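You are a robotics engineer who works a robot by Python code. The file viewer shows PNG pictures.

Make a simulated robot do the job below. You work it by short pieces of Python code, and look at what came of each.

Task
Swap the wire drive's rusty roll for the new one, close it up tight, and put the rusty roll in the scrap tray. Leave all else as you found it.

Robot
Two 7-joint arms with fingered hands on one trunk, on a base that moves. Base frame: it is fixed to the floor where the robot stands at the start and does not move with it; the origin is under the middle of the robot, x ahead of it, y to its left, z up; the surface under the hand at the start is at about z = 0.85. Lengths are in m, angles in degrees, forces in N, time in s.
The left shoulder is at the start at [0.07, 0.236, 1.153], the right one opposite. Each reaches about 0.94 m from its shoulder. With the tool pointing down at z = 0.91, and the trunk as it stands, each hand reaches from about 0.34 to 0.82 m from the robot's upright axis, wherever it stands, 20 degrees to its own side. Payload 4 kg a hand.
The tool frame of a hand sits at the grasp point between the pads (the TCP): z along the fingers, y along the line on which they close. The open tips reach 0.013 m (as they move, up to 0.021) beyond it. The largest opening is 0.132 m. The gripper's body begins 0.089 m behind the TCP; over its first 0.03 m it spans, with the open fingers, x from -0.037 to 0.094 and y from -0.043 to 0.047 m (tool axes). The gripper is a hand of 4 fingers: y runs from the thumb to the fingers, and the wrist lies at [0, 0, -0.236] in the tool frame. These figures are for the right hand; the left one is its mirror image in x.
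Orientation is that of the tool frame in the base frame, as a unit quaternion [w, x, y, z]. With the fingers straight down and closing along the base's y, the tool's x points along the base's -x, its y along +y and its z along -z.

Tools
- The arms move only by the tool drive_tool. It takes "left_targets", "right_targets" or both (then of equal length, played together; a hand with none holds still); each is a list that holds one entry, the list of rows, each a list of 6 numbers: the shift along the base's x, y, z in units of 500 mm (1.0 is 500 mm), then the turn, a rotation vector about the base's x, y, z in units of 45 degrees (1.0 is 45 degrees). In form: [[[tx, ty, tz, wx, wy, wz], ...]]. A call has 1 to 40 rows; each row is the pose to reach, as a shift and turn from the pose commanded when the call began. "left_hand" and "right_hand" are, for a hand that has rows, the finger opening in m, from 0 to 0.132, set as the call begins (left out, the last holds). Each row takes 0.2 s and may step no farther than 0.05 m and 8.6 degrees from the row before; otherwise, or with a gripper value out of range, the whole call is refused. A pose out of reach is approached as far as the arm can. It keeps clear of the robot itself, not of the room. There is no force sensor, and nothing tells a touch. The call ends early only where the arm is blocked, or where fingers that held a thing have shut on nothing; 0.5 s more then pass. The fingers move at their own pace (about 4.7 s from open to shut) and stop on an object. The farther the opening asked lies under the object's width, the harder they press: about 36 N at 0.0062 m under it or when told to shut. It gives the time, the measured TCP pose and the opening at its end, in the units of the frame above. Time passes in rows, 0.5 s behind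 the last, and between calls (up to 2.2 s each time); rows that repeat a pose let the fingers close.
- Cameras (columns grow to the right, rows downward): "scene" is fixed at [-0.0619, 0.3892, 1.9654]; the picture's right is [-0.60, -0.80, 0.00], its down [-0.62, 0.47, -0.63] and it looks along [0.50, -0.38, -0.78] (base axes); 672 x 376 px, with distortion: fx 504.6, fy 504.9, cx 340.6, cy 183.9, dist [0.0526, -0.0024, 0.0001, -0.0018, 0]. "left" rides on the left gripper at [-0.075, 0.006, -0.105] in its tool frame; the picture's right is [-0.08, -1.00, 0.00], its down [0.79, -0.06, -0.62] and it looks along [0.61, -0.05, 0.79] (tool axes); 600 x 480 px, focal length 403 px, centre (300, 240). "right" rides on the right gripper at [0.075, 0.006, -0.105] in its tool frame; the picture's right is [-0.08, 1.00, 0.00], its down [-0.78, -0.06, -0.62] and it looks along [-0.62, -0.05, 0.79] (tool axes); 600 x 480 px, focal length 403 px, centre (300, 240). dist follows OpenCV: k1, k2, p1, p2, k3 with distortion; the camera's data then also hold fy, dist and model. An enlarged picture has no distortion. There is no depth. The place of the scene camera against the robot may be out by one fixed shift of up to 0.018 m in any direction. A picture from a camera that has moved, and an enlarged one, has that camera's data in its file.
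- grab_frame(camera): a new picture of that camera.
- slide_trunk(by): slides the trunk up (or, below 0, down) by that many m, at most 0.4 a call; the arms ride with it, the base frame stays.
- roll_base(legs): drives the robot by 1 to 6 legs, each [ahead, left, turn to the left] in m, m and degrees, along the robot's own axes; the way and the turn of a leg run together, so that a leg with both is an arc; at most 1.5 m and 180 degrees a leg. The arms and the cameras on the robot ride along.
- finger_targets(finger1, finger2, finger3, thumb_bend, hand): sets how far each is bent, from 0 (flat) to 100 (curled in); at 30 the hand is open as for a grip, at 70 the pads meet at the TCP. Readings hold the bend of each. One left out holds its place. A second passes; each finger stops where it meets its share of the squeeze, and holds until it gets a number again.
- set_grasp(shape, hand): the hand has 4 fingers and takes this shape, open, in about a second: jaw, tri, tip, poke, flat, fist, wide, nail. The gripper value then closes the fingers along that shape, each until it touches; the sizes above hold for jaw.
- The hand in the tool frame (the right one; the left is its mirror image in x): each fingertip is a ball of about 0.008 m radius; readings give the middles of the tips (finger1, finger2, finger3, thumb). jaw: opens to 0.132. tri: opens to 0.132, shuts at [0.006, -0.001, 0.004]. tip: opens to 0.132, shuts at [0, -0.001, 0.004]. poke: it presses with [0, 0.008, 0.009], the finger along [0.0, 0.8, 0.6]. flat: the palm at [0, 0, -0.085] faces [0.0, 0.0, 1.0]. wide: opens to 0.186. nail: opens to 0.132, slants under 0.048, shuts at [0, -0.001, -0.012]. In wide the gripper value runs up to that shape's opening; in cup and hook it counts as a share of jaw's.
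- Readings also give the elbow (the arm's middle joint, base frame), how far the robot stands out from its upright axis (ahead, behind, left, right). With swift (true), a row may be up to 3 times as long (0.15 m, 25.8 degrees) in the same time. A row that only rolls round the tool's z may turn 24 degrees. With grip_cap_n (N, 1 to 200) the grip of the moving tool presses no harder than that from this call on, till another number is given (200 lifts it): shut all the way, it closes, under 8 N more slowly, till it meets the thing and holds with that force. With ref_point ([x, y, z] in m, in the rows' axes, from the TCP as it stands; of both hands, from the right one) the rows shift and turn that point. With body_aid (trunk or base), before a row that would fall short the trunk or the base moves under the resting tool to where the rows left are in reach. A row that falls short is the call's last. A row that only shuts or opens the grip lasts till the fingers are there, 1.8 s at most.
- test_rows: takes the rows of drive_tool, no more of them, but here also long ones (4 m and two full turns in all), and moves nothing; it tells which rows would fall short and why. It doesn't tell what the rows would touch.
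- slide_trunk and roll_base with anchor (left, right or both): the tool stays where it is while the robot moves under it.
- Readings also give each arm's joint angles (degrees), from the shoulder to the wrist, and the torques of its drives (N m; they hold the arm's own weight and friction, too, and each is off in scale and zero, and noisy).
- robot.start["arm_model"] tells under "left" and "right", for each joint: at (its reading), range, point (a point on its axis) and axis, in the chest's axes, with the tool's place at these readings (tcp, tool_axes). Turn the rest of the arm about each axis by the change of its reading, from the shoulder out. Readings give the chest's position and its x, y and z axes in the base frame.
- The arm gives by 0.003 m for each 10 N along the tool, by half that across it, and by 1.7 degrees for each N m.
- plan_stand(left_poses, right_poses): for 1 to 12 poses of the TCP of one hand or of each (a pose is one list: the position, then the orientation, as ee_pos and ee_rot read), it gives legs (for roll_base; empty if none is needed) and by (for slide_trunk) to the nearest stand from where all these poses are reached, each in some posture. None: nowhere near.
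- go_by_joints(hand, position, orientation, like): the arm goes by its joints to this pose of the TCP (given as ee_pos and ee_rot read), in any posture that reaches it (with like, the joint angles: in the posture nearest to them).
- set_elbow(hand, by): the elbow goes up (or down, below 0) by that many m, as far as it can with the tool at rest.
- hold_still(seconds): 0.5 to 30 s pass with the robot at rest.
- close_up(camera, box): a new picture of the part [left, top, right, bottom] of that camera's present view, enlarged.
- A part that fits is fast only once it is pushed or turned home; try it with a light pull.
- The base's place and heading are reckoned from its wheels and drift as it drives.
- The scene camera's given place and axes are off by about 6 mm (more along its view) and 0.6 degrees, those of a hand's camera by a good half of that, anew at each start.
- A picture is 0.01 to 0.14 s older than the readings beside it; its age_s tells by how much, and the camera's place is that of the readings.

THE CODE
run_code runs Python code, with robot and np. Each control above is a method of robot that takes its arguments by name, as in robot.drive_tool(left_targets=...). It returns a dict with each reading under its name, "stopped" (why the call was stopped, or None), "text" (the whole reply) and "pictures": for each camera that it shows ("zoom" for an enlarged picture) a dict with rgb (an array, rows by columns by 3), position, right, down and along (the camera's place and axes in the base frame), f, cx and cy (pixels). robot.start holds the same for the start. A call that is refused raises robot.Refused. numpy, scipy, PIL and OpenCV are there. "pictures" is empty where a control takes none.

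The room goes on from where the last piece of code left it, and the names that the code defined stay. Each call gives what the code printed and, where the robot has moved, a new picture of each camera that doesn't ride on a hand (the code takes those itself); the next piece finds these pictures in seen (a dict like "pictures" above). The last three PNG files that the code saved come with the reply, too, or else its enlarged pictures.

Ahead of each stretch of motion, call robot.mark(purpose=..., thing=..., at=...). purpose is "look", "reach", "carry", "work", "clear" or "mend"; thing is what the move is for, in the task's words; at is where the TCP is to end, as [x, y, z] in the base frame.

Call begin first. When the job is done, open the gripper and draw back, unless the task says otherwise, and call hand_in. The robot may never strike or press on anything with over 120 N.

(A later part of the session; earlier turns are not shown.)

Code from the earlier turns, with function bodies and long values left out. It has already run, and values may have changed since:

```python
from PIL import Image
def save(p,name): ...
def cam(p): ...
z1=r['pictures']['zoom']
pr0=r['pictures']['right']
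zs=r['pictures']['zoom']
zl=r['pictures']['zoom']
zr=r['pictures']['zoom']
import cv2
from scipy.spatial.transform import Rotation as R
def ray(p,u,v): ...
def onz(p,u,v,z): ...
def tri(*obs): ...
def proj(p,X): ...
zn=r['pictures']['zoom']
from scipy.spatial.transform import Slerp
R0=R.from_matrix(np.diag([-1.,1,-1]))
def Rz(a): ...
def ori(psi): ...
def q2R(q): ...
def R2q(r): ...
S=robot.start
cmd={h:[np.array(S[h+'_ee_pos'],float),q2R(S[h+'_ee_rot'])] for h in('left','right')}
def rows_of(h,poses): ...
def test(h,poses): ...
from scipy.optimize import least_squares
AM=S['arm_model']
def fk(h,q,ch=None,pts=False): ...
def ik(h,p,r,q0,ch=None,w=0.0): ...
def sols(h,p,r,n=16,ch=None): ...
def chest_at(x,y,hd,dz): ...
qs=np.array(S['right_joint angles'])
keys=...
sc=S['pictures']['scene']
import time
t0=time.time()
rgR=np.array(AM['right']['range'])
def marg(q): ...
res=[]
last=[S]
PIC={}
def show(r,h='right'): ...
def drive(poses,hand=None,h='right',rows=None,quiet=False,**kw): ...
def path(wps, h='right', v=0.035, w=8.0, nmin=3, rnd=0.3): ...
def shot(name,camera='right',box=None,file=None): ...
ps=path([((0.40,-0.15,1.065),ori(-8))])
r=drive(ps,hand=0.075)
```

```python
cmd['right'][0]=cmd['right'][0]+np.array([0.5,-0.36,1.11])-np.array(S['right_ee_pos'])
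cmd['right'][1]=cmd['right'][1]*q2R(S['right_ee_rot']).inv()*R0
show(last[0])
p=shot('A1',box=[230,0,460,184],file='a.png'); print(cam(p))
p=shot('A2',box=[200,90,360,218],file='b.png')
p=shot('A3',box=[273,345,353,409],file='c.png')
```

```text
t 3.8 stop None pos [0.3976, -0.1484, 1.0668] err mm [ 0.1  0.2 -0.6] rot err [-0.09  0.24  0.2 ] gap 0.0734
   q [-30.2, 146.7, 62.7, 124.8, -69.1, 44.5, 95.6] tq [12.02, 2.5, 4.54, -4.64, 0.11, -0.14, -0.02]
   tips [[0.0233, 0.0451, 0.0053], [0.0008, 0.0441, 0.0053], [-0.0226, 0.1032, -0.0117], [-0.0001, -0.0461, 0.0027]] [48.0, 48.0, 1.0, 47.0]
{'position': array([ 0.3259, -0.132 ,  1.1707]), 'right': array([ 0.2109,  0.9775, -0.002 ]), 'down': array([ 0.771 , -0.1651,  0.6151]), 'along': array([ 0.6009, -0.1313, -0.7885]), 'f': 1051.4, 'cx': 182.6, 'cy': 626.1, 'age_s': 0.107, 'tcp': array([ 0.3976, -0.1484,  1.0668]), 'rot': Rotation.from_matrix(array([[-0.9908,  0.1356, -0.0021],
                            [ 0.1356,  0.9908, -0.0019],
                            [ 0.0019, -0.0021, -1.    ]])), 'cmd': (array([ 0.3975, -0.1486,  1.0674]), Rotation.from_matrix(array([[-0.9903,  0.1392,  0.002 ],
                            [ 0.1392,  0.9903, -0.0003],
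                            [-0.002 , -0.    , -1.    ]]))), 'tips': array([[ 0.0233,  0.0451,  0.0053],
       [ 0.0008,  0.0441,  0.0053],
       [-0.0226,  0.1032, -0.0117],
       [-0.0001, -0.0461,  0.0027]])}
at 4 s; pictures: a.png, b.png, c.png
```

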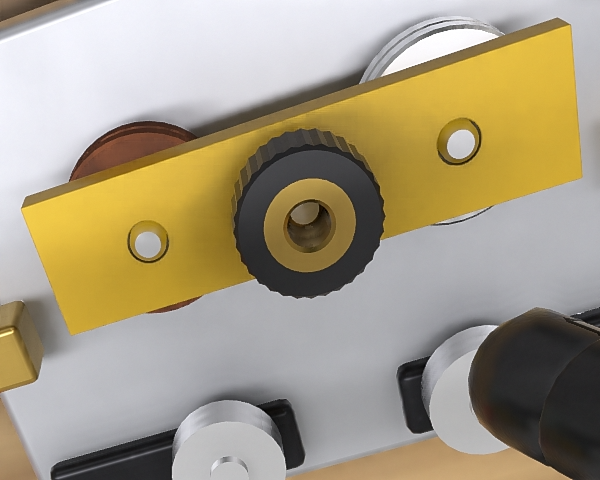

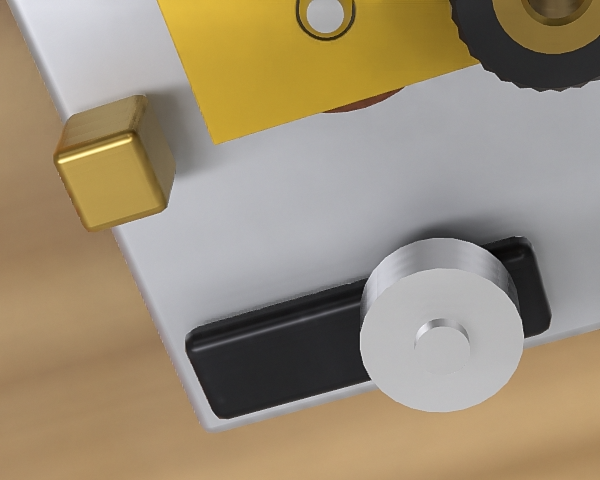

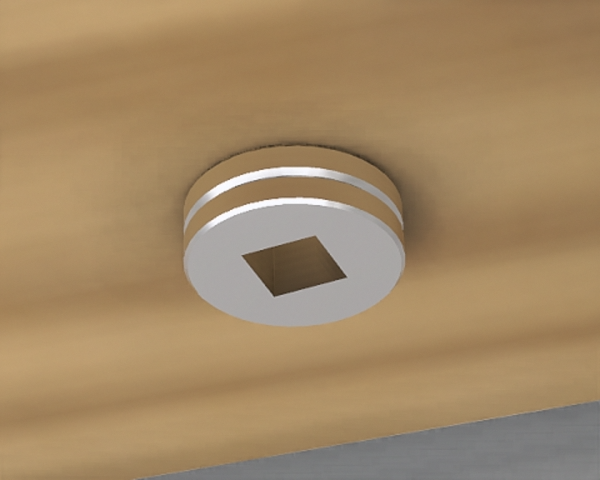

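```python
A1=PIC['A1'];A2=PIC['A2'];A3=PIC['A3']
print('pinL',tri((A1,461,144),(zl,231,369)),tri((A1,461,144),(zs,279,240)))
print('idlR',tri((A2,442,350),(zl,481,194)))
print('c1',tri((A1,582,177),(zl,172,334)))
print('c2',tri((A1,571,24),(zl,155,401)))
print('nut',tri((A1,310,225),(zs,359,143)))
print('pinR',tri((A1,147,245),(zs,426,120)))
print('new',tri((A3,295,266),(zr,311,258)))
for z in (0.94,0.945):
  for n,(u,v) in {'pinL':(461,144),'pinR':(147,245),'c1':(582,177),'c2':(571,24),'c3':(21,209),'c4':(71,335)}.items(): print(n,onz(A1,u,v,z))
  print('nut',onz(A1,310,225,z+0.02))
```

```text
pinL (array([ 0.3878, -0.0873,  0.9462]), [0.0027, 0.0027]) (array([ 0.381 , -0.0939,  0.9659]), [0.0028, 0.0028])
idlR (array([ 0.4582, -0.148 ,  0.9382]), [0.0015, 0.0015])
c1 (array([ 0.3999, -0.0627,  0.9439]), [0.0029, 0.0029])
c2 (array([ 0.3709, -0.0655,  0.9451]), [0.0031, 0.0031])
nut (array([ 0.3812, -0.1238,  0.9923]), [0.0026, 0.0026])
pinR (array([ 0.3817, -0.1527,  0.9796]), [0.0035, 0.0035])
new (array([ 0.8051, -0.2193,  0.8559]), [0.0007, 0.0007])
pinL [ 0.3912 -0.0882  0.94  ]
pinR [ 0.3976 -0.1558  0.94  ]
c1 [ 0.403  -0.0639  0.94  ]
c2 [ 0.3739 -0.0664  0.94  ]
c3 [ 0.3846 -0.1803  0.94  ]
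c4 [ 0.4138 -0.1776  0.94  ]
nut [ 0.3943 -0.1217  0.96  ]
pinL [ 0.3898 -0.0892  0.945 ]
pinR [ 0.396  -0.1553  0.945 ]
c1 [ 0.4014 -0.0654  0.945 ]
c2 [ 0.3728 -0.0679  0.945 ]
c3 [ 0.3833 -0.1792  0.945 ]
c4 [ 0.4119 -0.1766  0.945 ]
nut [ 0.3927 -0.1219  0.965 ]
at 4 s; pictures: none, as the robot has not moved
```

```python
G=np.array([0.007,-0.001,0.0])
def at(P,psi,g=None):
    g=G if g is None else g
    r=ori(psi); return (np.array(P,float)-r.apply(g),r)
r=drive(path([at((0.392,-0.123,1.003),-66)]),hand=0.055)
print([l for l in r['text'].split('\n') if 'allow' in l])
p=shot('B',file='a.png')
c=proj(p,[0.392,-0.123,0.95]); print(c)
p=shot('B1',box=[c[0]-150,0,c[0]+150,240],file='b.png')
p=shot('Bs',camera='scene',box=[355,165,455,255],file='c.png')
```

```text
t 6.3 stop None pos [0.3952, -0.1292, 1.0014] err mm [-0.6 -0.2 -1.6] rot err [0.09 0.35 0.08] gap 0.0543
   q [-45.6, 146.6, 71.2, 128.0, -72.4, 33.1, 159.4] tq [13.75, 0.9, 5.0, -3.61, 0.14, -0.22, -0.09]
   tips [[0.0231, 0.0348, 0.005], [0.0, 0.0347, 0.0055], [-0.0226, 0.1032, -0.0117], [-0.0001, -0.0367, 0.0036]] [53.0, 53.0, 0.0, 54.0]
["right joints allow a turn about the tool's z of: [10.0, -330.0]"]
[293.402  134.0004]
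at 6 s; pictures: scene, a.png, b.png, c.png
```

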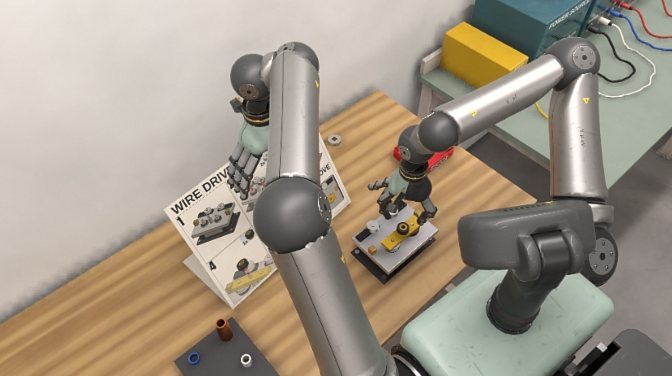

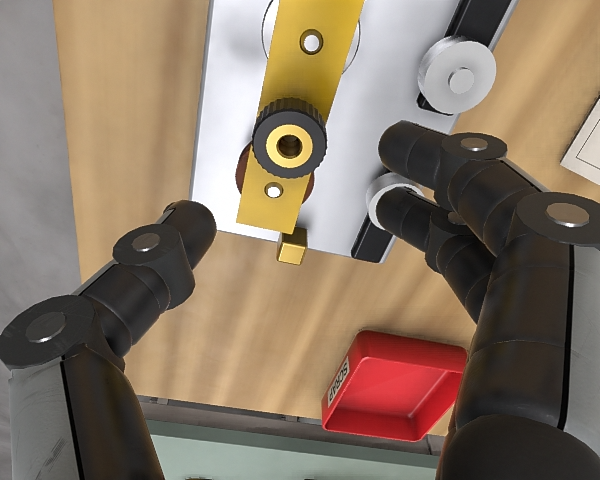

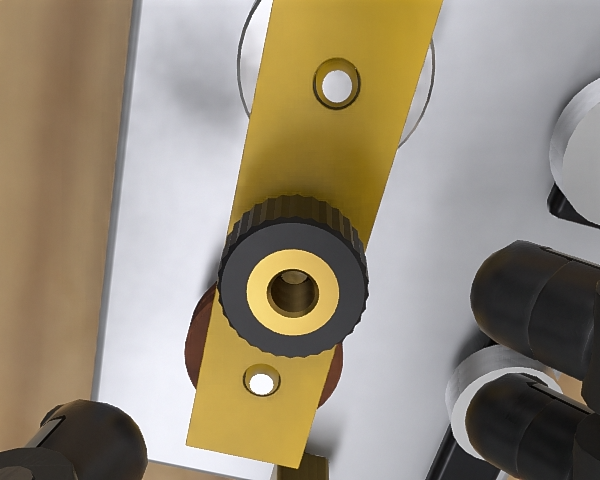

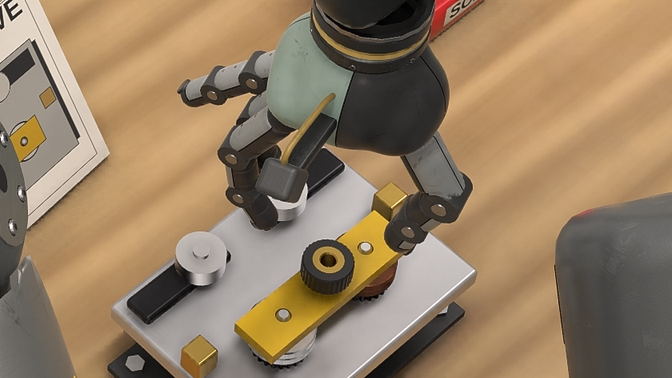

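```python
B1=PIC['B1'];B=PIC['B']
OBS=[] # (point, camera, view, picture, u, v, sigma px)
def ob(camn,view,p,d,s=1.0):
    for n,(u,v) in d.items(): OBS.append((n,camn,view,p,u,v,s))
ob('s','s',zs,{'pinL':(279,240),'pinR':(426,120),'nut':(359,143),'c1':(191,259),'c2':(258,319),'c3':(510,111),'c4':(443,54),'idlL':(130,128),'idlR':(277,10)},1.5)
ob('s','s',zn,{'n1':(325,143),'n2':(286,177),'n3':(331,206),'n4':(371,172)},1.5)
ob('s','s',z1,{'b1':(199,239),'b2':(296,330)},1.5)
ob('l','l',zl,{'pinL':(231,369),'idlL':(275,195),'idlR':(481,194),'c1':(172,334),'c2':(155,401),'b1':(71,96),'b2':(30,304)},1.5)
ob('r','0',zr,{'n1':(273,296),'n2':(360,278),'n3':(352,220),'n4':(263,238)},1.5)
ob('r','A',A3,{'n1':(274,297),'n2':(347,277),'n3':(316,236),'n4':(242,255)},1.5)
ob('r','A',A1,{'pinL':(461,144),'pinR':(147,245),'c1':(582,177),'c2':(571,24),'c3':(21,209),'c4':(71,335),'nut':(310,225)})
ob('r','A',A2,{'idlR':(442,350)})
ob('r','B',B1,{'pinL':(337,86),'pinR':(261,384),'c3':(186,445),'c4':(298,468),'nut':(293,293)})
ob('r','B',B,{'idlL':(462,81)})
def corr(p,c,v=None):
    # c: mount error in camera axes (shift m, turn rad); v: error of this view's reading in base axes
    M=np.array([p['right'],p['down'],p['along']]).T
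    pos=np.array(p['position'])+M@c[:3]; M=M@R.from_rotvec(c[3:]).as_matrix()
    if v is not None: pos=pos+v[:3]; M=R.from_rotvec(v[3:]).as_matrix()@M
    q=dict(p); q.update(position=pos,right=M[:,0],down=M[:,1],along=M[:,2]); return q
LEVEL=[('c1','c2'),('c1','c3'),('c1','c4'),('pinL','pinR'),('idlL','idlR'),('n1','n2'),('n1','n3'),('n1','n4'),('b1','b2')]
def ba(verbose=True):
    global PT,CAM,VW
    names=sorted({o[0] for o in OBS}); views=sorted({o[2] for o in OBS if o[1]=='r'})
    x0=np.r_[np.concatenate([tri(*[(o[3],o[4],o[5]) for o in OBS if o[0]==n])[0] for n in names]),np.zeros(18+6*len(views))]
    def unpack(x):
        k=3*len(names)
        return {n:x[3*i:3*i+3] for i,n in enumerate(names)},{c:x[k+6*i:k+6*i+6] for i,c in enumerate('slr')},{v:x[k+18+6*i:k+24+6*i] for i,v in enumerate(views)}
    def f(x):
        P,C,V=unpack(x); out=[]; cache={}
        for n,c,vw,p,u,v,s in OBS:
            if id(p) not in cache: cache[id(p)]=corr(p,C[c],V.get(vw))
            out+=list((proj(cache[id(p)],P[n])-[u,v])/s)
        out+=list(C['s'][:3]/0.01)+list(C['s'][3:]/0.008)
        for c in 'lr': out+=list(C[c][:3]/0.003)+list(C[c][3:]/0.005)
        for v in V.values(): out+=list(v[:3]/0.0004)+list(v[3:]/0.0015)
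        for a,b in LEVEL: out.append((P[a][2]-P[b][2])/0.0002)
        return np.array(out)
    s=least_squares(f,x0,x_scale=0.001); PT,CAM,VW=unpack(s.x); sd=unpack(np.sqrt(np.diag(np.linalg.inv(s.jac.T@s.jac))))
    print('cost',2*s.cost,'dof',len(s.fun)-len(s.x))
    if verbose:
        for n in names: print(n,PT[n],(sd[0][n]*1000).round(1))
        for c in 'slr': print(c,(CAM[c]*1000).round(1),(sd[1][c]*1000).round(1))
        for v in views: print(v,(VW[v]*1000).round(1))
    e=np.abs(s.fun[:2*len(OBS)]).reshape(-1,2).max(1)
    print([(OBS[i][0],OBS[i][2],round(e[i],1)) for i in np.argsort(-e)[:4]])
ba()
Bc=corr(B1,CAM['r'],VW['B'])
zt_=PT['nut'][2]
print('nut dia',np.linalg.norm(onz(Bc,219,290,zt_)-onz(Bc,368,290,zt_)))
# head height from the scene view
zc=corr(zs,CAM['s'])
for dz in (0,0.010,0.012,0.014,0.016):
    a=np.linspace(0,6.28,60); c=proj(zc,PT['nut']+np.c_[0.015*np.cos(a),0.015*np.sin(a),-dz+0*a]); print(dz,c.min(0),c.max(0))
```

```text
cost 18.87871917590658 dof 52
b1 [ 0.4508 -0.0308  0.8608] [1.1 1.1 3.4]
b2 [ 0.3559 -0.039   0.8608] [1.3 1.2 3.4]
c1 [ 0.4002 -0.0613  0.9407] [0.8 0.9 2.8]
c2 [ 0.3707 -0.0639  0.9408] [0.9 0.9 2.8]
c3 [ 0.3811 -0.1787  0.9407] [0.9 0.9 2.8]
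c4 [ 0.4105 -0.1761  0.9408] [0.8 0.8 2.8]
idlL [ 0.4535 -0.0804  0.9338] [0.8 0.8 2.9]
idlR [ 0.4595 -0.148   0.9338] [0.8 0.8 2.9]
n1 [ 0.8094 -0.2237  0.859 ] [1.9 1.7 3.4]
n2 [ 0.8061 -0.2096  0.859 ] [1.9 1.7 3.4]
n3 [ 0.7922 -0.2126  0.859 ] [1.8 1.6 3.4]
n4 [ 0.7952 -0.2268  0.859 ] [1.8 1.6 3.4]
nut [ 0.3906 -0.1199  0.9632] [0.8 0.7 2.8]
pinL [ 0.3877 -0.0862  0.9425] [0.8 0.8 2.8]
pinR [ 0.3937 -0.1539  0.9425] [0.8 0.8 2.8]
s [-3.5 -1.6  4.3 -9.7 -7.9  3.1] [5.6 4.8 5.5 3.8 4.3 4.1]
l [ 0.1 -2.4  1.3  2.6  1.4 -1. ] [2.  2.1 2.2 4.1 3.9 4.1]
r [ 0.8 -1.3 -4.4  1.2  0.7  3.8] [1.  1.8 1.9 3.4 3.8 3.4]
0 [ 0.   0.1  0.1  0.4 -0.4  0.2]
A [-0.1 -0.1  0.1 -0.3  0.4 -0.8]
B [ 0.   0.  -0.1  0.2 -0.2  0.3]
[('idlR', 's', np.float64(1.1)), ('idlL', 's', np.float64(0.9)), ('c2', 'l', np.float64(0.9)), ('c1', 's', np.float64(0.8))]
nut dia 0.02897727697602922
0 [310.8434 104.2405] [406.9666 184.3089]
0.01 [308.3436 121.9834] [403.8359 201.8038]
0.012 [307.8475 125.5045] [403.2146 205.2752]
0.014 [307.3527 129.0165] [402.595  208.7376]
0.016 [306.8592 132.5195] [401.977  212.1909]
at 6 s; pictures: none, as the robot has not moved
```

```python
def draw(p,curves,file,col=(0,255,0)):
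    im=np.ascontiguousarray(p['rgb']).copy()
    for c in curves:
        uv=proj(p,np.array(c))
        cv2.polylines(im,[np.round(uv*16).astype(np.int32)],False,col,1,cv2.LINE_AA,4)
    Image.fromarray(im).save(file)
def circ(c,r,n=(0,0,1),k=60):
    n=np.array(n,float);n/=np.linalg.norm(n); a=np.cross(n,[1,0,0.01]);a/=np.linalg.norm(a);b=np.cross(n,a)
    t=np.linspace(0,2*np.pi,k)[:,None]; return np.array(c)+r*(np.cos(t)*a+np.sin(t)*b)
def tipcurves(p,rad=0.008):
    T=p['tcp']+p['rot'].apply(p['tips']); return [circ(t,rad,t-p['position']) for t in T]
p=shot('B2',box=[130,60,490,348]); pc=corr(p,CAM['r']); pc['rgb']=(255*(p['rgb']/255.)**0.55).astype(np.uint8)
draw(pc,tipcurves(pc),'a.png')
pc=corr(PIC['Bs'],CAM['s']); draw(pc,tipcurves(pc),'b.png')
```

```text
at 6 s; pictures: a.png, b.png
```

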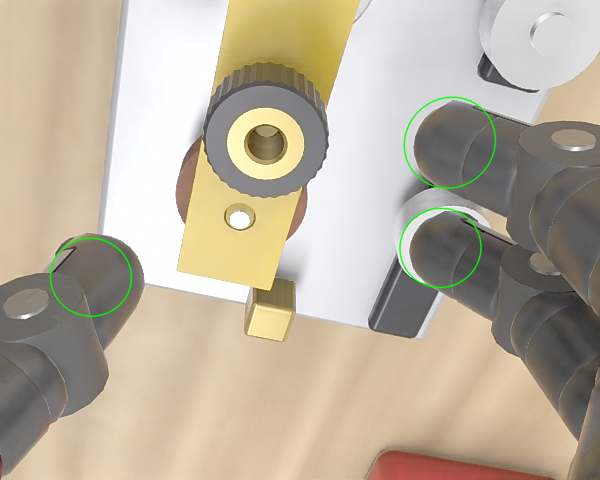

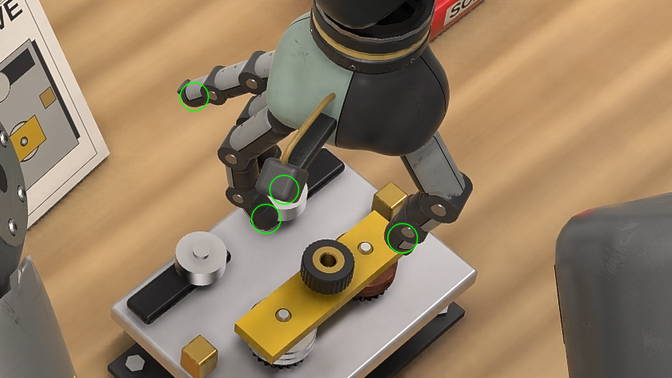

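```python
KN=[] # known tool-frame points: (picture, point in tool frame, u, v, sigma)
B2=PIC['B2']
for i,(u,v) in {0:(460,144),1:(451,249),3:(99,277)}.items(): KN.append((B2,B2['tips'][i],u,v,3.0))
def ba(verbose=True):
    global PT,CAM,VW
    names=sorted({o[0] for o in OBS}); views=sorted({o[2] for o in OBS if o[1]=='r'})
    x0=np.r_[np.concatenate([tri(*[(o[3],o[4],o[5]) for o in OBS if o[0]==n])[0] for n in names]),np.zeros(18+6*len(views))]
    def unpack(x):
        k=3*len(names)
        return {n:x[3*i:3*i+3] for i,n in enumerate(names)},{c:x[k+6*i:k+6*i+6] for i,c in enumerate('slr')},{v:x[k+18+6*i:k+24+6*i] for i,v in enumerate(views)}
    def f(x):
        P,C,V=unpack(x); out=[]; cache={}
        for n,c,vw,p,u,v,s in OBS:
            if id(p) not in cache: cache[id(p)]=corr(p,C[c],V.get(vw))
            out+=list((proj(cache[id(p)],P[n])-[u,v])/s)
        for p,t,u,v,s in KN: out+=list((proj(corr(p,C['r']),p['tcp']+p['rot'].apply(t))-[u,v])/s)
        out+=list(C['s'][:3]/0.01)+list(C['s'][3:]/0.008)
        for c in 'lr': out+=list(C[c][:3]/0.003)+list(C[c][3:]/0.005)
        for v in V.values(): out+=list(v[:3]/0.0004)+list(v[3:]/0.0015)
        for a,b in LEVEL: out.append((P[a][2]-P[b][2])/0.0002)
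        return np.array(out)
    s=least_squares(f,x0,x_scale=0.001); PT,CAM,VW=unpack(s.x); sd=unpack(np.sqrt(np.diag(np.linalg.inv(s.jac.T@s.jac))))
    print('cost',2*s.cost,'dof',len(s.fun)-len(s.x))
    if verbose:
        for n in names: print(n,PT[n],(sd[0][n]*1000).round(1))
        for c in 'slr': print(c,(CAM[c]*1000).round(1),(sd[1][c]*1000).round(1))
        for v in views: print(v,(VW[v]*1000).round(1))
    e=np.abs(s.fun[:2*len(OBS)]).reshape(-1,2).max(1)
    print([(OBS[i][0],OBS[i][2],round(e[i],1)) for i in np.argsort(-e)[:4]])
ba()
print('camera in tool',B2['rot'].inv().apply(B2['position']-B2['tcp']),A1['rot'].inv().apply(A1['position']-A1['tcp']))
print('nut in tool',B2['rot'].inv().apply(PT['nut']-B2['tcp']))
```

```text
cost 25.181177382869596 dof 58
b1 [ 0.4499 -0.0316  0.8591] [0.9 1.  1.9]
b2 [ 0.3547 -0.0399  0.8591] [1.  1.  1.9]
c1 [ 0.3993 -0.0622  0.9395] [0.6 0.6 1.2]
c2 [ 0.3698 -0.0648  0.9395] [0.6 0.6 1.3]
c3 [ 0.3803 -0.18    0.9395] [0.6 0.7 1.3]
c4 [ 0.4098 -0.1774  0.9395] [0.6 0.7 1.3]
idlL [ 0.4528 -0.0812  0.9325] [0.7 0.6 1.3]
idlR [ 0.4588 -0.1491  0.9325] [0.7 0.6 1.3]
n1 [ 0.8099 -0.2243  0.8562] [1.9 1.6 2.3]
n2 [ 0.8066 -0.2101  0.8562] [1.9 1.6 2.4]
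n3 [ 0.7926 -0.2132  0.8562] [1.8 1.6 2.3]
n4 [ 0.7957 -0.2274  0.8562] [1.8 1.6 2.3]
nut [ 0.3898 -0.121   0.9621] [0.5 0.5 1.2]
pinL [ 0.3868 -0.0872  0.9412] [0.6 0.6 1.3]
pinR [ 0.3929 -0.1552  0.9412] [0.6 0.6 1.3]
s [ -2.2  -3.9   1.9 -12.2  -8.4   1. ] [5.5 4.6 4.8 3.7 4.3 4. ]
l [ 0.4 -2.4  1.7  2.2  1.7 -1.7] [1.9 1.9 2.  4.  3.8 4. ]
r [-1.  -1.3 -3.8  3.3  1.9  2.8] [0.6 0.6 1.  3.2 3.7 3.1]
0 [-0.   0.   0.   0.2  0.1  0.2]
A [-0.5  0.1  0.1  0.3  1.  -0.5]
B [ 0.5 -0.2 -0.1 -0.2 -1.   0.7]
[('idlL', 's', np.float64(1.1)), ('idlR', 's', np.float64(1.0)), ('c2', 'l', np.float64(0.9)), ('c1', 's', np.float64(0.8))]
camera in tool [ 0.0743  0.0076 -0.1054] [ 0.0735  0.0063 -0.1038]
nut in tool [ 0.0095 -0.0014  0.0394]
at 6 s; pictures: none, as the robot has not moved
```

```python
def Mof(p): return R.from_matrix(np.array([p['right'],p['down'],p['along']]).T)
ms=[q2R(S['right_ee_rot']).inv()*Mof(pr0),A1['rot'].inv()*Mof(A1),B1['rot'].inv()*Mof(B1)]
for m in ms: print(m.as_matrix().T)
MM=R.concatenate(ms).mean(); MP=np.array([0.075,0.0058,-0.105])
def fixtcp(p):
    if np.linalg.norm(np.array(p['position'])-p['tcp'])<0.2:
        p['rot']=Mof(p)*MM.inv(); p['tcp']=np.array(p['position'])-p['rot'].apply(MP)
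for p in PIC.values(): fixtcp(p)
for n in 'AB':
    p=PIC[n]; print(n,(p['tcp']-p['cmd'][0])*1000,(p['rot']*p['cmd'][1].inv()).as_rotvec(degrees=True))
print('start',(pr0['position']-(Mof(pr0)*MM.inv()).apply(MP)-[0.5,-0.36,1.11])*1000)
_shot=shot
def shot(*a,**k):
    p=_shot(*a,**k); fixtcp(p); return p
ba()
print('nut in tool',B2['rot'].inv().apply(PT['nut']-B2['tcp']))
```

```text
[[-0.0768  0.997  -0.0016]
 [-0.7846 -0.0614 -0.617 ]
 [-0.6153 -0.0461  0.7869]]
[[-0.0764  0.9971 -0.0003]
 [-0.7851 -0.0603 -0.6164]
 [-0.6146 -0.0469  0.7874]]
[[-0.0767  0.9971 -0.0008]
 [-0.784  -0.0608 -0.6178]
 [-0.616  -0.0468  0.7863]]
A [-0.9008  1.8579  0.5099] [-0.1306  0.1773  0.218 ]
B [ 1.4223 -0.1797 -1.0965] [0.04   0.3379 0.0778]
start [ 2.4874 -2.3377 -3.0549]
cost 19.89236534669846 dof 58
b1 [ 0.4509 -0.0313  0.8613] [0.9 1.  1.9]
b2 [ 0.356  -0.0395  0.8613] [1.  1.  1.9]
c1 [ 0.4004 -0.0618  0.9412] [0.6 0.6 1.2]
c2 [ 0.3709 -0.0643  0.9412] [0.6 0.6 1.2]
c3 [ 0.3814 -0.179   0.9412] [0.6 0.7 1.2]
c4 [ 0.4108 -0.1764  0.9412] [0.6 0.7 1.3]
idlL [ 0.4536 -0.0808  0.9342] [0.7 0.6 1.3]
idlR [ 0.4596 -0.1483  0.9342] [0.7 0.6 1.3]
n1 [ 0.8095 -0.2239  0.8589] [1.9 1.6 2.3]
n2 [ 0.8062 -0.2098  0.8589] [1.9 1.6 2.3]
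n3 [ 0.7923 -0.2128  0.8589] [1.8 1.6 2.3]
n4 [ 0.7953 -0.227   0.8589] [1.8 1.6 2.3]
nut [ 0.3908 -0.1202  0.9637] [0.5 0.5 1.2]
pinL [ 0.3879 -0.0867  0.943 ] [0.6 0.6 1.3]
pinR [ 0.3939 -0.1542  0.943 ] [0.6 0.6 1.3]
s [ -2.8  -2.4   5.8 -10.1  -8.3   2.4] [5.5 4.6 4.8 3.7 4.3 4. ]
l [ 0.6 -2.3  1.4  2.3  1.9 -1.3] [1.9 1.9 2.  4.  3.8 4. ]
r [ 0.8 -0.6 -4.1  1.8  0.4  2.8] [0.6 0.6 1.  3.2 3.7 3.1]
0 [ 0.   0.1  0.   0.3 -0.3  0.2]
A [-0.2 -0.1  0.1 -0.4  0.6 -0.9]
B [ 0.2  0.1 -0.1  0.3 -0.4  0.5]
[('idlR', 's', np.float64(1.1)), ('c2', 'l', np.float64(0.9)), ('idlL', 's', np.float64(0.9)), ('c1', 's', np.float64(0.8))]
nut in tool [ 0.0107 -0.002   0.0382]
at 6 s; pictures: none, as the robot has not moved
```

```python
tcpread={'0':np.array([0.5023,-0.3614,1.1076]),'A':np.array([0.3976,-0.1484,1.0668]),'B':np.array([0.3952,-0.1292,1.0014])}
allp={id(o[3]):(o[3],o[2]) for o in OBS if o[1]=='r'}; allp[id(B2)]=(B2,'B')
for p,v in allp.values(): p.setdefault('pos0',np.array(p['position']).copy())
for wgt in (0,0.5,1):
    for p,v in allp.values():
        p['rot']=Mof(p)*MM.inv(); p['position']=wgt*(tcpread[v]+p['rot'].apply(MP))+(1-wgt)*p['pos0']; p['tcp']=p['position']-p['rot'].apply(MP)
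    ba(False); print(wgt,PT['nut'],B2['rot'].inv().apply(PT['nut']-VW['B'][:3]-B2['tcp']),(CAM['r']*1000).round(1))
for k in range(3):
    r=robot.grab_frame(camera='right'); print(r['pictures']['right']['position'],r.get('right_ee_pos'))
```

```text
cost 19.89236534669846 dof 58
[('idlR', 's', np.float64(1.1)), ('c2', 'l', np.float64(0.9)), ('idlL', 's', np.float64(0.9)), ('c1', 's', np.float64(0.8))]
0 [ 0.3908 -0.1202  0.9637] [ 0.0107 -0.0022  0.0381] [ 0.8 -0.6 -4.1  1.8  0.4  2.8]
cost 19.39613159464339 dof 58
[('idlR', 's', np.float64(1.0)), ('idlL', 's', np.float64(1.0)), ('c2', 'l', np.float64(0.9)), ('c1', 's', np.float64(0.7))]
0.5 [ 0.39   -0.1202  0.9638] [ 0.0107 -0.0021  0.038 ] [ 0.8 -0.6 -4.2  1.8  0.4  1.7]
cost 21.520399458738368 dof 58
[('idlL', 's', np.float64(1.0)), ('c2', 'l', np.float64(0.9)), ('idlR', 's', np.float64(0.9)), ('b2', 's', np.float64(0.7))]
1 [ 0.3892 -0.1202  0.9638] [ 0.0107 -0.002   0.0379] [ 0.9 -0.7 -4.3  1.8  0.5  0.6]
[ 0.3725 -0.0584  1.1071] None
[ 0.3725 -0.0584  1.1071] None
[ 0.3725 -0.0584  1.1071] None
at 6 s; pictures: none, as the robot has not moved
```

```python
def fixtcp(p):
    if np.linalg.norm(np.array(p['position'])-p['tcp'])<0.2:
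        p['pos0']=np.array(p['position']).copy(); p['read']=p['tcp'].copy()
        p['rot']=R.concatenate([Mof(p)*MM.inv(),p['rot']]).mean()
        p['tcp']=0.6*p['tcp']+0.4*(p['pos0']-p['rot'].apply(MP)); p['position']=p['tcp']+p['rot'].apply(MP)
        M=(p['rot']*MM).as_matrix(); p.update(right=M[:,0],down=M[:,1],along=M[:,2])
for p,v in allp.values():
    p['position']=0.6*(tcpread[v]+p['rot'].apply(MP))+0.4*p['pos0']; p['tcp']=p['position']-p['rot'].apply(MP)
ba(False)
NX=np.array([0.3898,-0.1201]); ZN=0.9635
r=drive(path([at((*NX,ZN),-66)],v=0.02),hand=0.044)
p=shot('C',box=[130,60,490,348],file='a.png')
r=drive([tuple(cmd['right'])],hand=0.0)
p=shot('C1',box=[130,60,490,348],file='b.png')
p=shot('Cs',camera='scene',box=[370,200,435,255],file='c.png')
```

```text
cost 19.611605536607904 dof 58
[('idlR', 's', np.float64(1.0)), ('idlL', 's', np.float64(1.0)), ('c2', 'l', np.float64(0.9)), ('c1', 's', np.float64(0.7))]
t 7.5 stop None pos [0.3938, -0.1256, 0.9615] err mm [ 0.2  0.5 -2. ] rot err [0.25 0.38 0.24] gap 0.0451
   q [-52.4, 146.6, 72.3, 129.9, -72.8, 26.4, 161.4] tq [14.71, 0.6, 5.69, -2.93, 0.01, -0.12, -0.03]
   tips [[0.0226, 0.0293, 0.0048], [-0.0004, 0.0297, 0.0056], [-0.0235, 0.1022, -0.0115], [-0.0003, -0.032, 0.0031]] [57.0, 57.0, 1.0, 56.0]
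t 10.6 stop None pos [0.3937, -0.1261, 0.9614] err mm [ 0.1 -0.  -2.1] rot err [0.19 0.29 0.24] gap 0.022
   q [-52.4, 146.5, 72.3, 130.0, -72.7, 26.3, 161.5] tq [14.84, 0.62, 6.16, -3.44, 0.45, -0.28, -0.07]
   tips [[0.0232, 0.0133, 0.0042], [0.0, 0.018, 0.0044], [-0.0225, 0.0785, 0.003], [0.0002, -0.0188, 0.0016]] [68.0, 64.0, 25.0, 63.0]
at 11 s; pictures: scene, a.png, b.png, c.png
```

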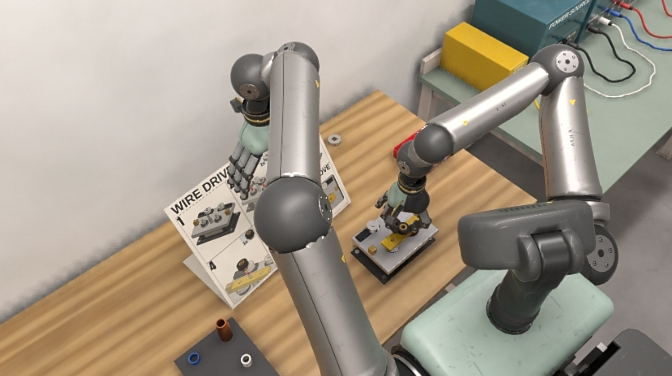

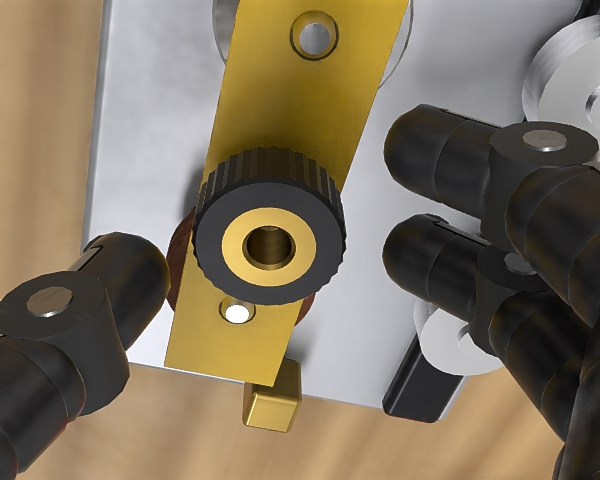

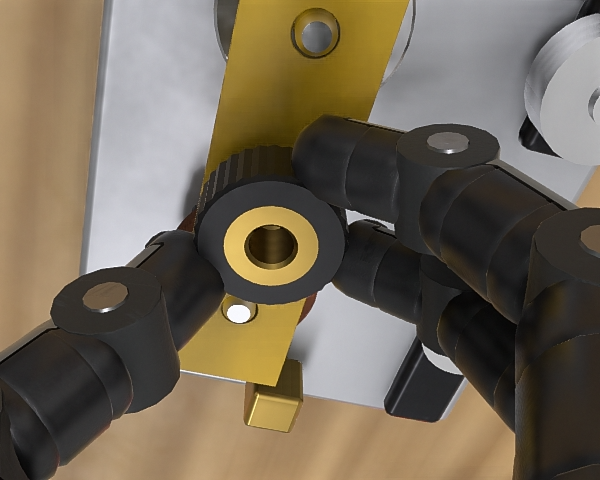

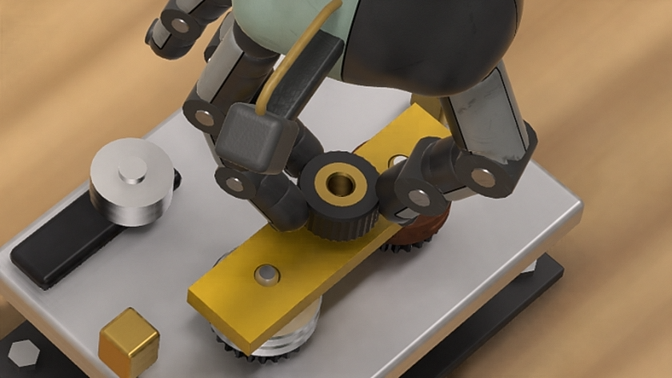

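```python
def toolcam(p):
    q=dict(p); M=MM.as_matrix(); q.update(position=MP.copy(),right=M[:,0],down=M[:,1],along=M[:,2]); return corr(q,CAM['r'])
C_=PIC['C']; C1=PIC['C1']
ob('r','C',C_,{'pinL':(314,39),'pinR':(237,314),'c3':(164,366),'c4':(273,386),'nut':(269,249)})
ba()
def brass_edge(p,seed,tol=28):
    im=cv2.GaussianBlur(p['rgb'],(3,3),0).astype(float); y=(im[...,0]+im[...,1])/2-im[...,2]
    ref=y[seed[1],seed[0]]; m=(y>ref*0.5).astype(np.uint8)
    n,l=cv2.connectedComponents(m); m=(l==l[seed[1],seed[0]]).astype(np.uint8)
    cs,_=cv2.findContours(m,cv2.RETR_EXTERNAL,cv2.CHAIN_APPROX_NONE); return max(cs,key=len)[:,0].astype(float)
def fitcirc(pc,uv,z):
    X=np.array([onz(pc,u,v,z)[:2] for u,v in uv])
    s=least_squares(lambda c:np.linalg.norm(X-c[:2],axis=1)-c[2],np.r_[X.mean(0),0.009],loss='soft_l1',f_scale=0.0002); return s.x,np.std(s.fun)
for n,seed,v in(('A1',(275,240),'A'),('B1',(257,293),'B'),('C',(232,249),'C')):
    p=PIC[n]; print(n,fitcirc(corr(p,CAM['r'],VW[v]),brass_edge(p,seed),PT['nut'][2]))
for z in (-0.004,-0.002,0): print(z,fitcirc(toolcam(C1),brass_edge(C1,(234,249)),z))
```

```text
cost 23.720982591053524 dof 68
b1 [ 0.4501 -0.0309  0.86  ] [0.9 0.9 1.8]
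b2 [ 0.3549 -0.0391  0.86  ] [1.  0.9 1.8]
c1 [ 0.3994 -0.0613  0.9402] [0.5 0.6 1.1]
c2 [ 0.3698 -0.064   0.9403] [0.5 0.6 1.1]
c3 [ 0.3805 -0.1794  0.9402] [0.5 0.7 1.1]
c4 [ 0.4101 -0.1766  0.9402] [0.5 0.6 1.1]
idlL [ 0.4529 -0.0804  0.9335] [0.6 0.6 1.2]
idlR [ 0.4591 -0.1483  0.9335] [0.6 0.6 1.2]
n1 [ 0.8089 -0.2232  0.8591] [1.8 1.6 2.2]
n2 [ 0.8056 -0.209   0.8591] [1.8 1.6 2.2]
n3 [ 0.7917 -0.2121  0.8591] [1.8 1.5 2.2]
n4 [ 0.7948 -0.2263  0.8591] [1.8 1.6 2.2]
nut [ 0.3899 -0.1202  0.9631] [0.5 0.5 1. ]
pinL [ 0.3869 -0.0865  0.9421] [0.5 0.5 1.1]
pinR [ 0.3931 -0.1543  0.9421] [0.5 0.6 1.1]
s [ -4.3  -1.8   0.9 -10.2  -7.3   1. ] [5.4 4.5 4.6 3.5 4.2 3.9]
l [-0.4 -2.1  0.8  2.3  1.6 -1.2] [1.9 1.9 2.  4.  3.8 4. ]
r [ 0.8 -0.7 -4.4  1.5  0.9  1.1] [0.6 0.5 1.  3.  3.6 3. ]
0 [-0.  -0.  -0.  -0.1  0.2 -0. ]
A [-0.3 -0.1 -0.1 -0.2  1.  -0.5]
B [ 0.3  0.2 -0.1  0.6 -0.8  0.7]
C [ 0.  -0.1  0.3 -0.9 -0.3 -0. ]
[('idlL', 's', np.float64(1.0)), ('nut', 'A', np.float64(0.9)), ('c2', 'l', np.float64(0.9)), ('idlR', 's', np.float64(0.9))]
A1 (array([ 0.3899, -0.1203,  0.009 ]), np.float64(5.1612372019033377e-05))
B1 (array([ 0.3899, -0.1202,  0.0089]), np.float64(5.730617779500333e-05))
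C (array([ 0.3899, -0.1201,  0.0089]), np.float64(6.213915778610908e-05))
-0.004 (array([ 0.0097, -0.0006,  0.0087]), np.float64(5.903067392000655e-05))
-0.002 (array([ 0.0083, -0.0007,  0.0088]), np.float64(6.016545090329372e-05))
0 (array([ 0.007 , -0.0009,  0.009 ]), np.float64(6.130022791885854e-05))
at 11 s; pictures: none, as the robot has not moved
```

```python
PSI=[-66.]
def turn(dpsi,dz=0.0,step=16,hand=None,pre=0,post=0,g=None,dxy=(0,0),**kw):
    g=G if g is None else g
    n=max(2,int(np.ceil(abs(dpsi)/step+2)))
    wt=np.minimum(1,np.minimum(np.arange(1,n+1),np.arange(n,0,-1))/3.); s=np.r_[np.zeros(pre),np.cumsum(wt)/wt.sum(),np.ones(post)]
    p0,r0=cmd['right']; ref=r0.apply(g); d=np.array([dxy[0],dxy[1],dz])
    rows=[[float(a) for a in np.r_[d*x/0.5,0,0,dpsi*x/45]] for x in s]
    r1=Rz(dpsi)*r0; end=[(p0+ref+d-r1.apply(g),r1)]
    try: r=drive(end,hand=hand,rows=rows,ref_point=[float(a) for a in ref],**kw)
    except robot.Refused as e:
        print('refused',e); r=drive(end,hand=hand,rows=rows,ref_point=[float(a) for a in ref],swift=True,**kw)
    PSI[0]+=dpsi
    return r
G=np.array([0.0073,-0.0009,0])
robot.mark(purpose='work',thing="the wire drive's nut (unscrew)",at=[0.39,-0.12,0.965])
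r=turn(126,dz=0.0006,step=8.4)
p=shot('D',file='a.png')
p=shot('D1',box=[130,60,490,348],file='b.png')
p=shot('Ds',camera='scene',box=[370,200,435,255],file='c.png')
```

```text
t 14.3 stop None pos [0.3965, -0.1123, 0.9617] err mm [ 3.9  0.7 -2.4] rot err [ 0.41 -0.03  0.16] gap 0.0218
   q [-62.8, 146.7, 84.8, 128.7, -82.7, 23.6, 35.8] tq [15.62, -0.03, 4.86, -1.53, -1.27, 0.42, -0.05]
   tips [[0.0232, 0.0133, 0.0042], [0.0, 0.018, 0.0044], [-0.0233, 0.0773, 0.0038], [0.0002, -0.0188, 0.0016]] [68.0, 64.0, 27.0, 63.0]
at 14 s; pictures: scene, a.png, b.png, c.png
```

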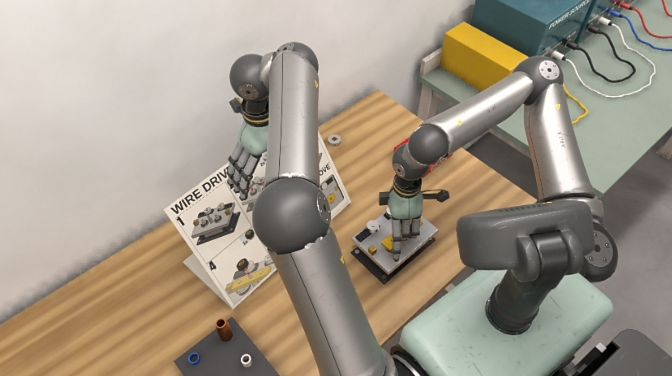

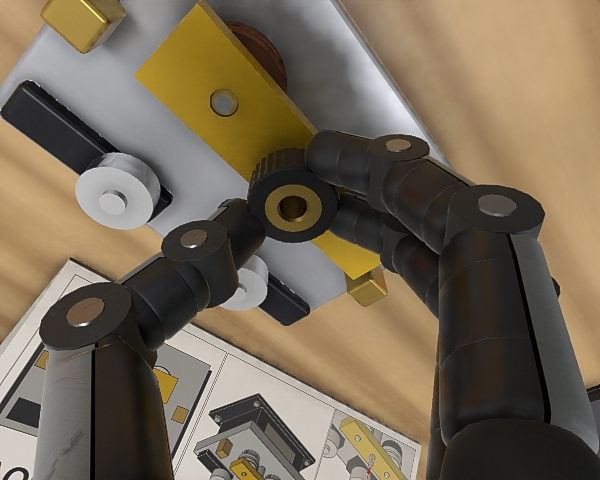

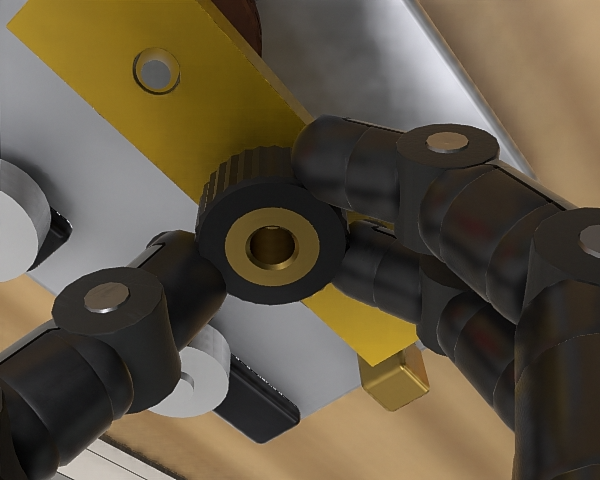

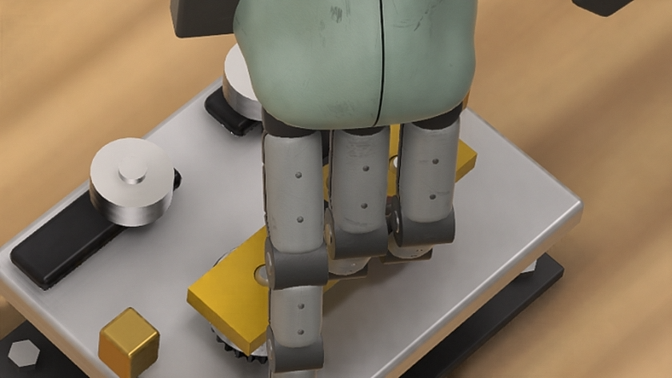

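```python
print(last[0]['text'])
D=PIC['D'];D1=PIC['D1']
print('cam implied',D['pos0']-D['rot'].apply(MP),'read',D['read'],'cmd',D['cmd'][0])
print('C cam implied',C1['pos0']-C1['rot'].apply(MP),'read',C1['read'],'cmd',C1['cmd'][0])
def pnp(obs,prior=True):
    # true tool pose in the frame of PT from points seen by the hand camera
    p0=obs[0][0]
    def f(x):
        rr=R.from_rotvec(x[3:])*p0['rot']; t=p0['tcp']+x[:3]; o=[]
        for p,n,u,v in obs: o+=list(proj(toolcam(p),rr.inv().apply((PT[n] if isinstance(n,str) else np.array(n))-t))-[u,v])
        return np.r_[o,x[3:]/0.002 if prior else []]
    s=least_squares(f,np.zeros(6),x_scale=0.001); t=p0['tcp']+s.x[:3]
    print('pnp tcp',t,'minus read',((t-p0['read'])*1000).round(1),'minus cmd',((t-p0['cmd'][0])*1000).round(1),'rot',np.degrees(s.x[3:]).round(2),'res',np.abs(s.fun).max().round(1))
    return t,R.from_rotvec(s.x[3:])*p0['rot']
t,rr=pnp([(D1,'pinR',155,73),(D1,'c4',6,26),(D1,'c1',372,368),(D,'idlR',111,204),(D,'c3',200,0)])
print('nut top',t+rr.apply([0.0075,-0.0008,-0.001]))
t,rr=pnp([(C1,'pinL',316,36),(C1,'pinR',238,313),(C1,'c4',275,386)])
print('nut top',t+rr.apply([0.0075,-0.0008,-0.001]))
s0=S['pictures']['scene']['rgb']; s1=seen['scene']['rgb']
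for n,(a,b,c,d) in {'head':(455,195,595,275),'chest':(400,280,600,376),'mat':(170,310,280,376),'lelbow':(245,170,335,260)}.items():
    g0=cv2.cvtColor(s0[b:d,a:c],cv2.COLOR_RGB2GRAY).astype(np.float32); g1=cv2.cvtColor(s1[b:d,a:c],cv2.COLOR_RGB2GRAY).astype(np.float32)
    print(n,cv2.findTransformECC(g0,g1,np.eye(2,3,dtype=np.float32),cv2.MOTION_TRANSLATION)[1][:,2])
p=robot.close_up(camera='left',box=[400,120,600,270])['pictures']['zoom']; save(p,'a.png'); print(cam(p))
p=shot('D2',box=[130,310,440,480]); Image.fromarray(p['rgb']).rotate(180).save('b.png')
```

```text
time: 14.3
left_ee_pos: [0.5619, 0.1185, 1.1814]
left_ee_rot: [-0.001, 0.001, 1.0, 0.0]
left_finger_gap: 0.1318
left_shape: jaw
left_bend: [30.0, 30.0, 30.0, 30.0]
left_fingertips: [[-0.0235, 0.0732, 0.0056], [-0.0004, 0.0741, 0.0047], [0.0226, 0.0743, 0.0054], [0.0003, -0.0763, 0.0045]]
left_joint angles: [147.7, 1.9, -138.1, 68.5, -83.5, 67.5, -136.5]
left_joint torques: [16.68, 3.08, 3.18, -7.7, 0.03, -0.12, -0.02]
left_elbow: [0.2746, 0.2261, 1.4325]
right_ee_pos: [0.3965, -0.1123, 0.9617]
right_ee_rot: [0.002, -0.501, 0.865, 0.003]
right_finger_gap: 0.0218
right_shape: tri
right_bend: [68.0, 64.0, 27.0, 63.0]
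right_fingertips: [[0.0232, 0.0133, 0.0042], [0.0, 0.018, 0.0044], [-0.0233, 0.0773, 0.0038], [0.0002, -0.0188, 0.0016]]
right_joint angles: [-62.8, 146.7, 84.8, 128.7, -82.7, 23.6, 35.8]
right_joint torques: [15.62, -0.03, 4.86, -1.53, -1.27, 0.42, -0.05]
right_elbow: [0.3437, -0.4005, 1.288]
right joints allow a turn about the tool's z of: [0.0, 0.0]
trunk travel left (down, up): [-0.632, 0.308]
robot x, y, heading: [-0.0011, 0.0044, 0.1]
stands out: [0.662, 0.288, 0.308, 0.466]
chest position: [0.0048, 0.0004, 1.1522]
chest axes: [[1.0, 0.0002, -0.004], [-0.0002, 1.0, -0.0004], [0.004, 0.0004, 1.0]]
cam implied [ 0.3961 -0.1139  0.9628] read [ 0.3965 -0.1123  0.9617] cmd [ 0.3926 -0.113   0.9641]
C cam implied [ 0.3945 -0.1276  0.9631] read [ 0.3937 -0.1261  0.9614] cmd [ 0.3936 -0.1261  0.9635]
pnp tcp [ 0.3933 -0.1136  0.9612] minus read [-3.2 -1.3 -0.5] minus cmd [ 0.7 -0.6 -2.9] rot [ 0.1   0.05 -0.24] res 2.9
nut top [ 0.3902 -0.1205  0.9621]
pnp tcp [ 0.3939 -0.127   0.9618] minus read [ 0.2 -0.9  0.4] minus cmd [ 0.4 -1.  -1.7] rot [ 0.    0.   -0.03] res 0.8
nut top [ 0.3901 -0.1205  0.9629]
head [-1.6186  0.809 ]
chest [-1.2144  0.4255]
mat [0.0202 0.019 ]
lelbow [-0.1909  0.2525]
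{'position': array([0.6361, 0.1229, 1.2867]), 'right': array([ 0.0778, -0.997 , -0.0015]), 'down': array([-0.7846, -0.0621,  0.6168]), 'along': array([-0.615 , -0.0469, -0.7871]), 'f': 1209.1, 'cx': -300.0, 'cy': 375.0, 'age_s': 0.097}
at 14 s; pictures: a.png, b.png
```

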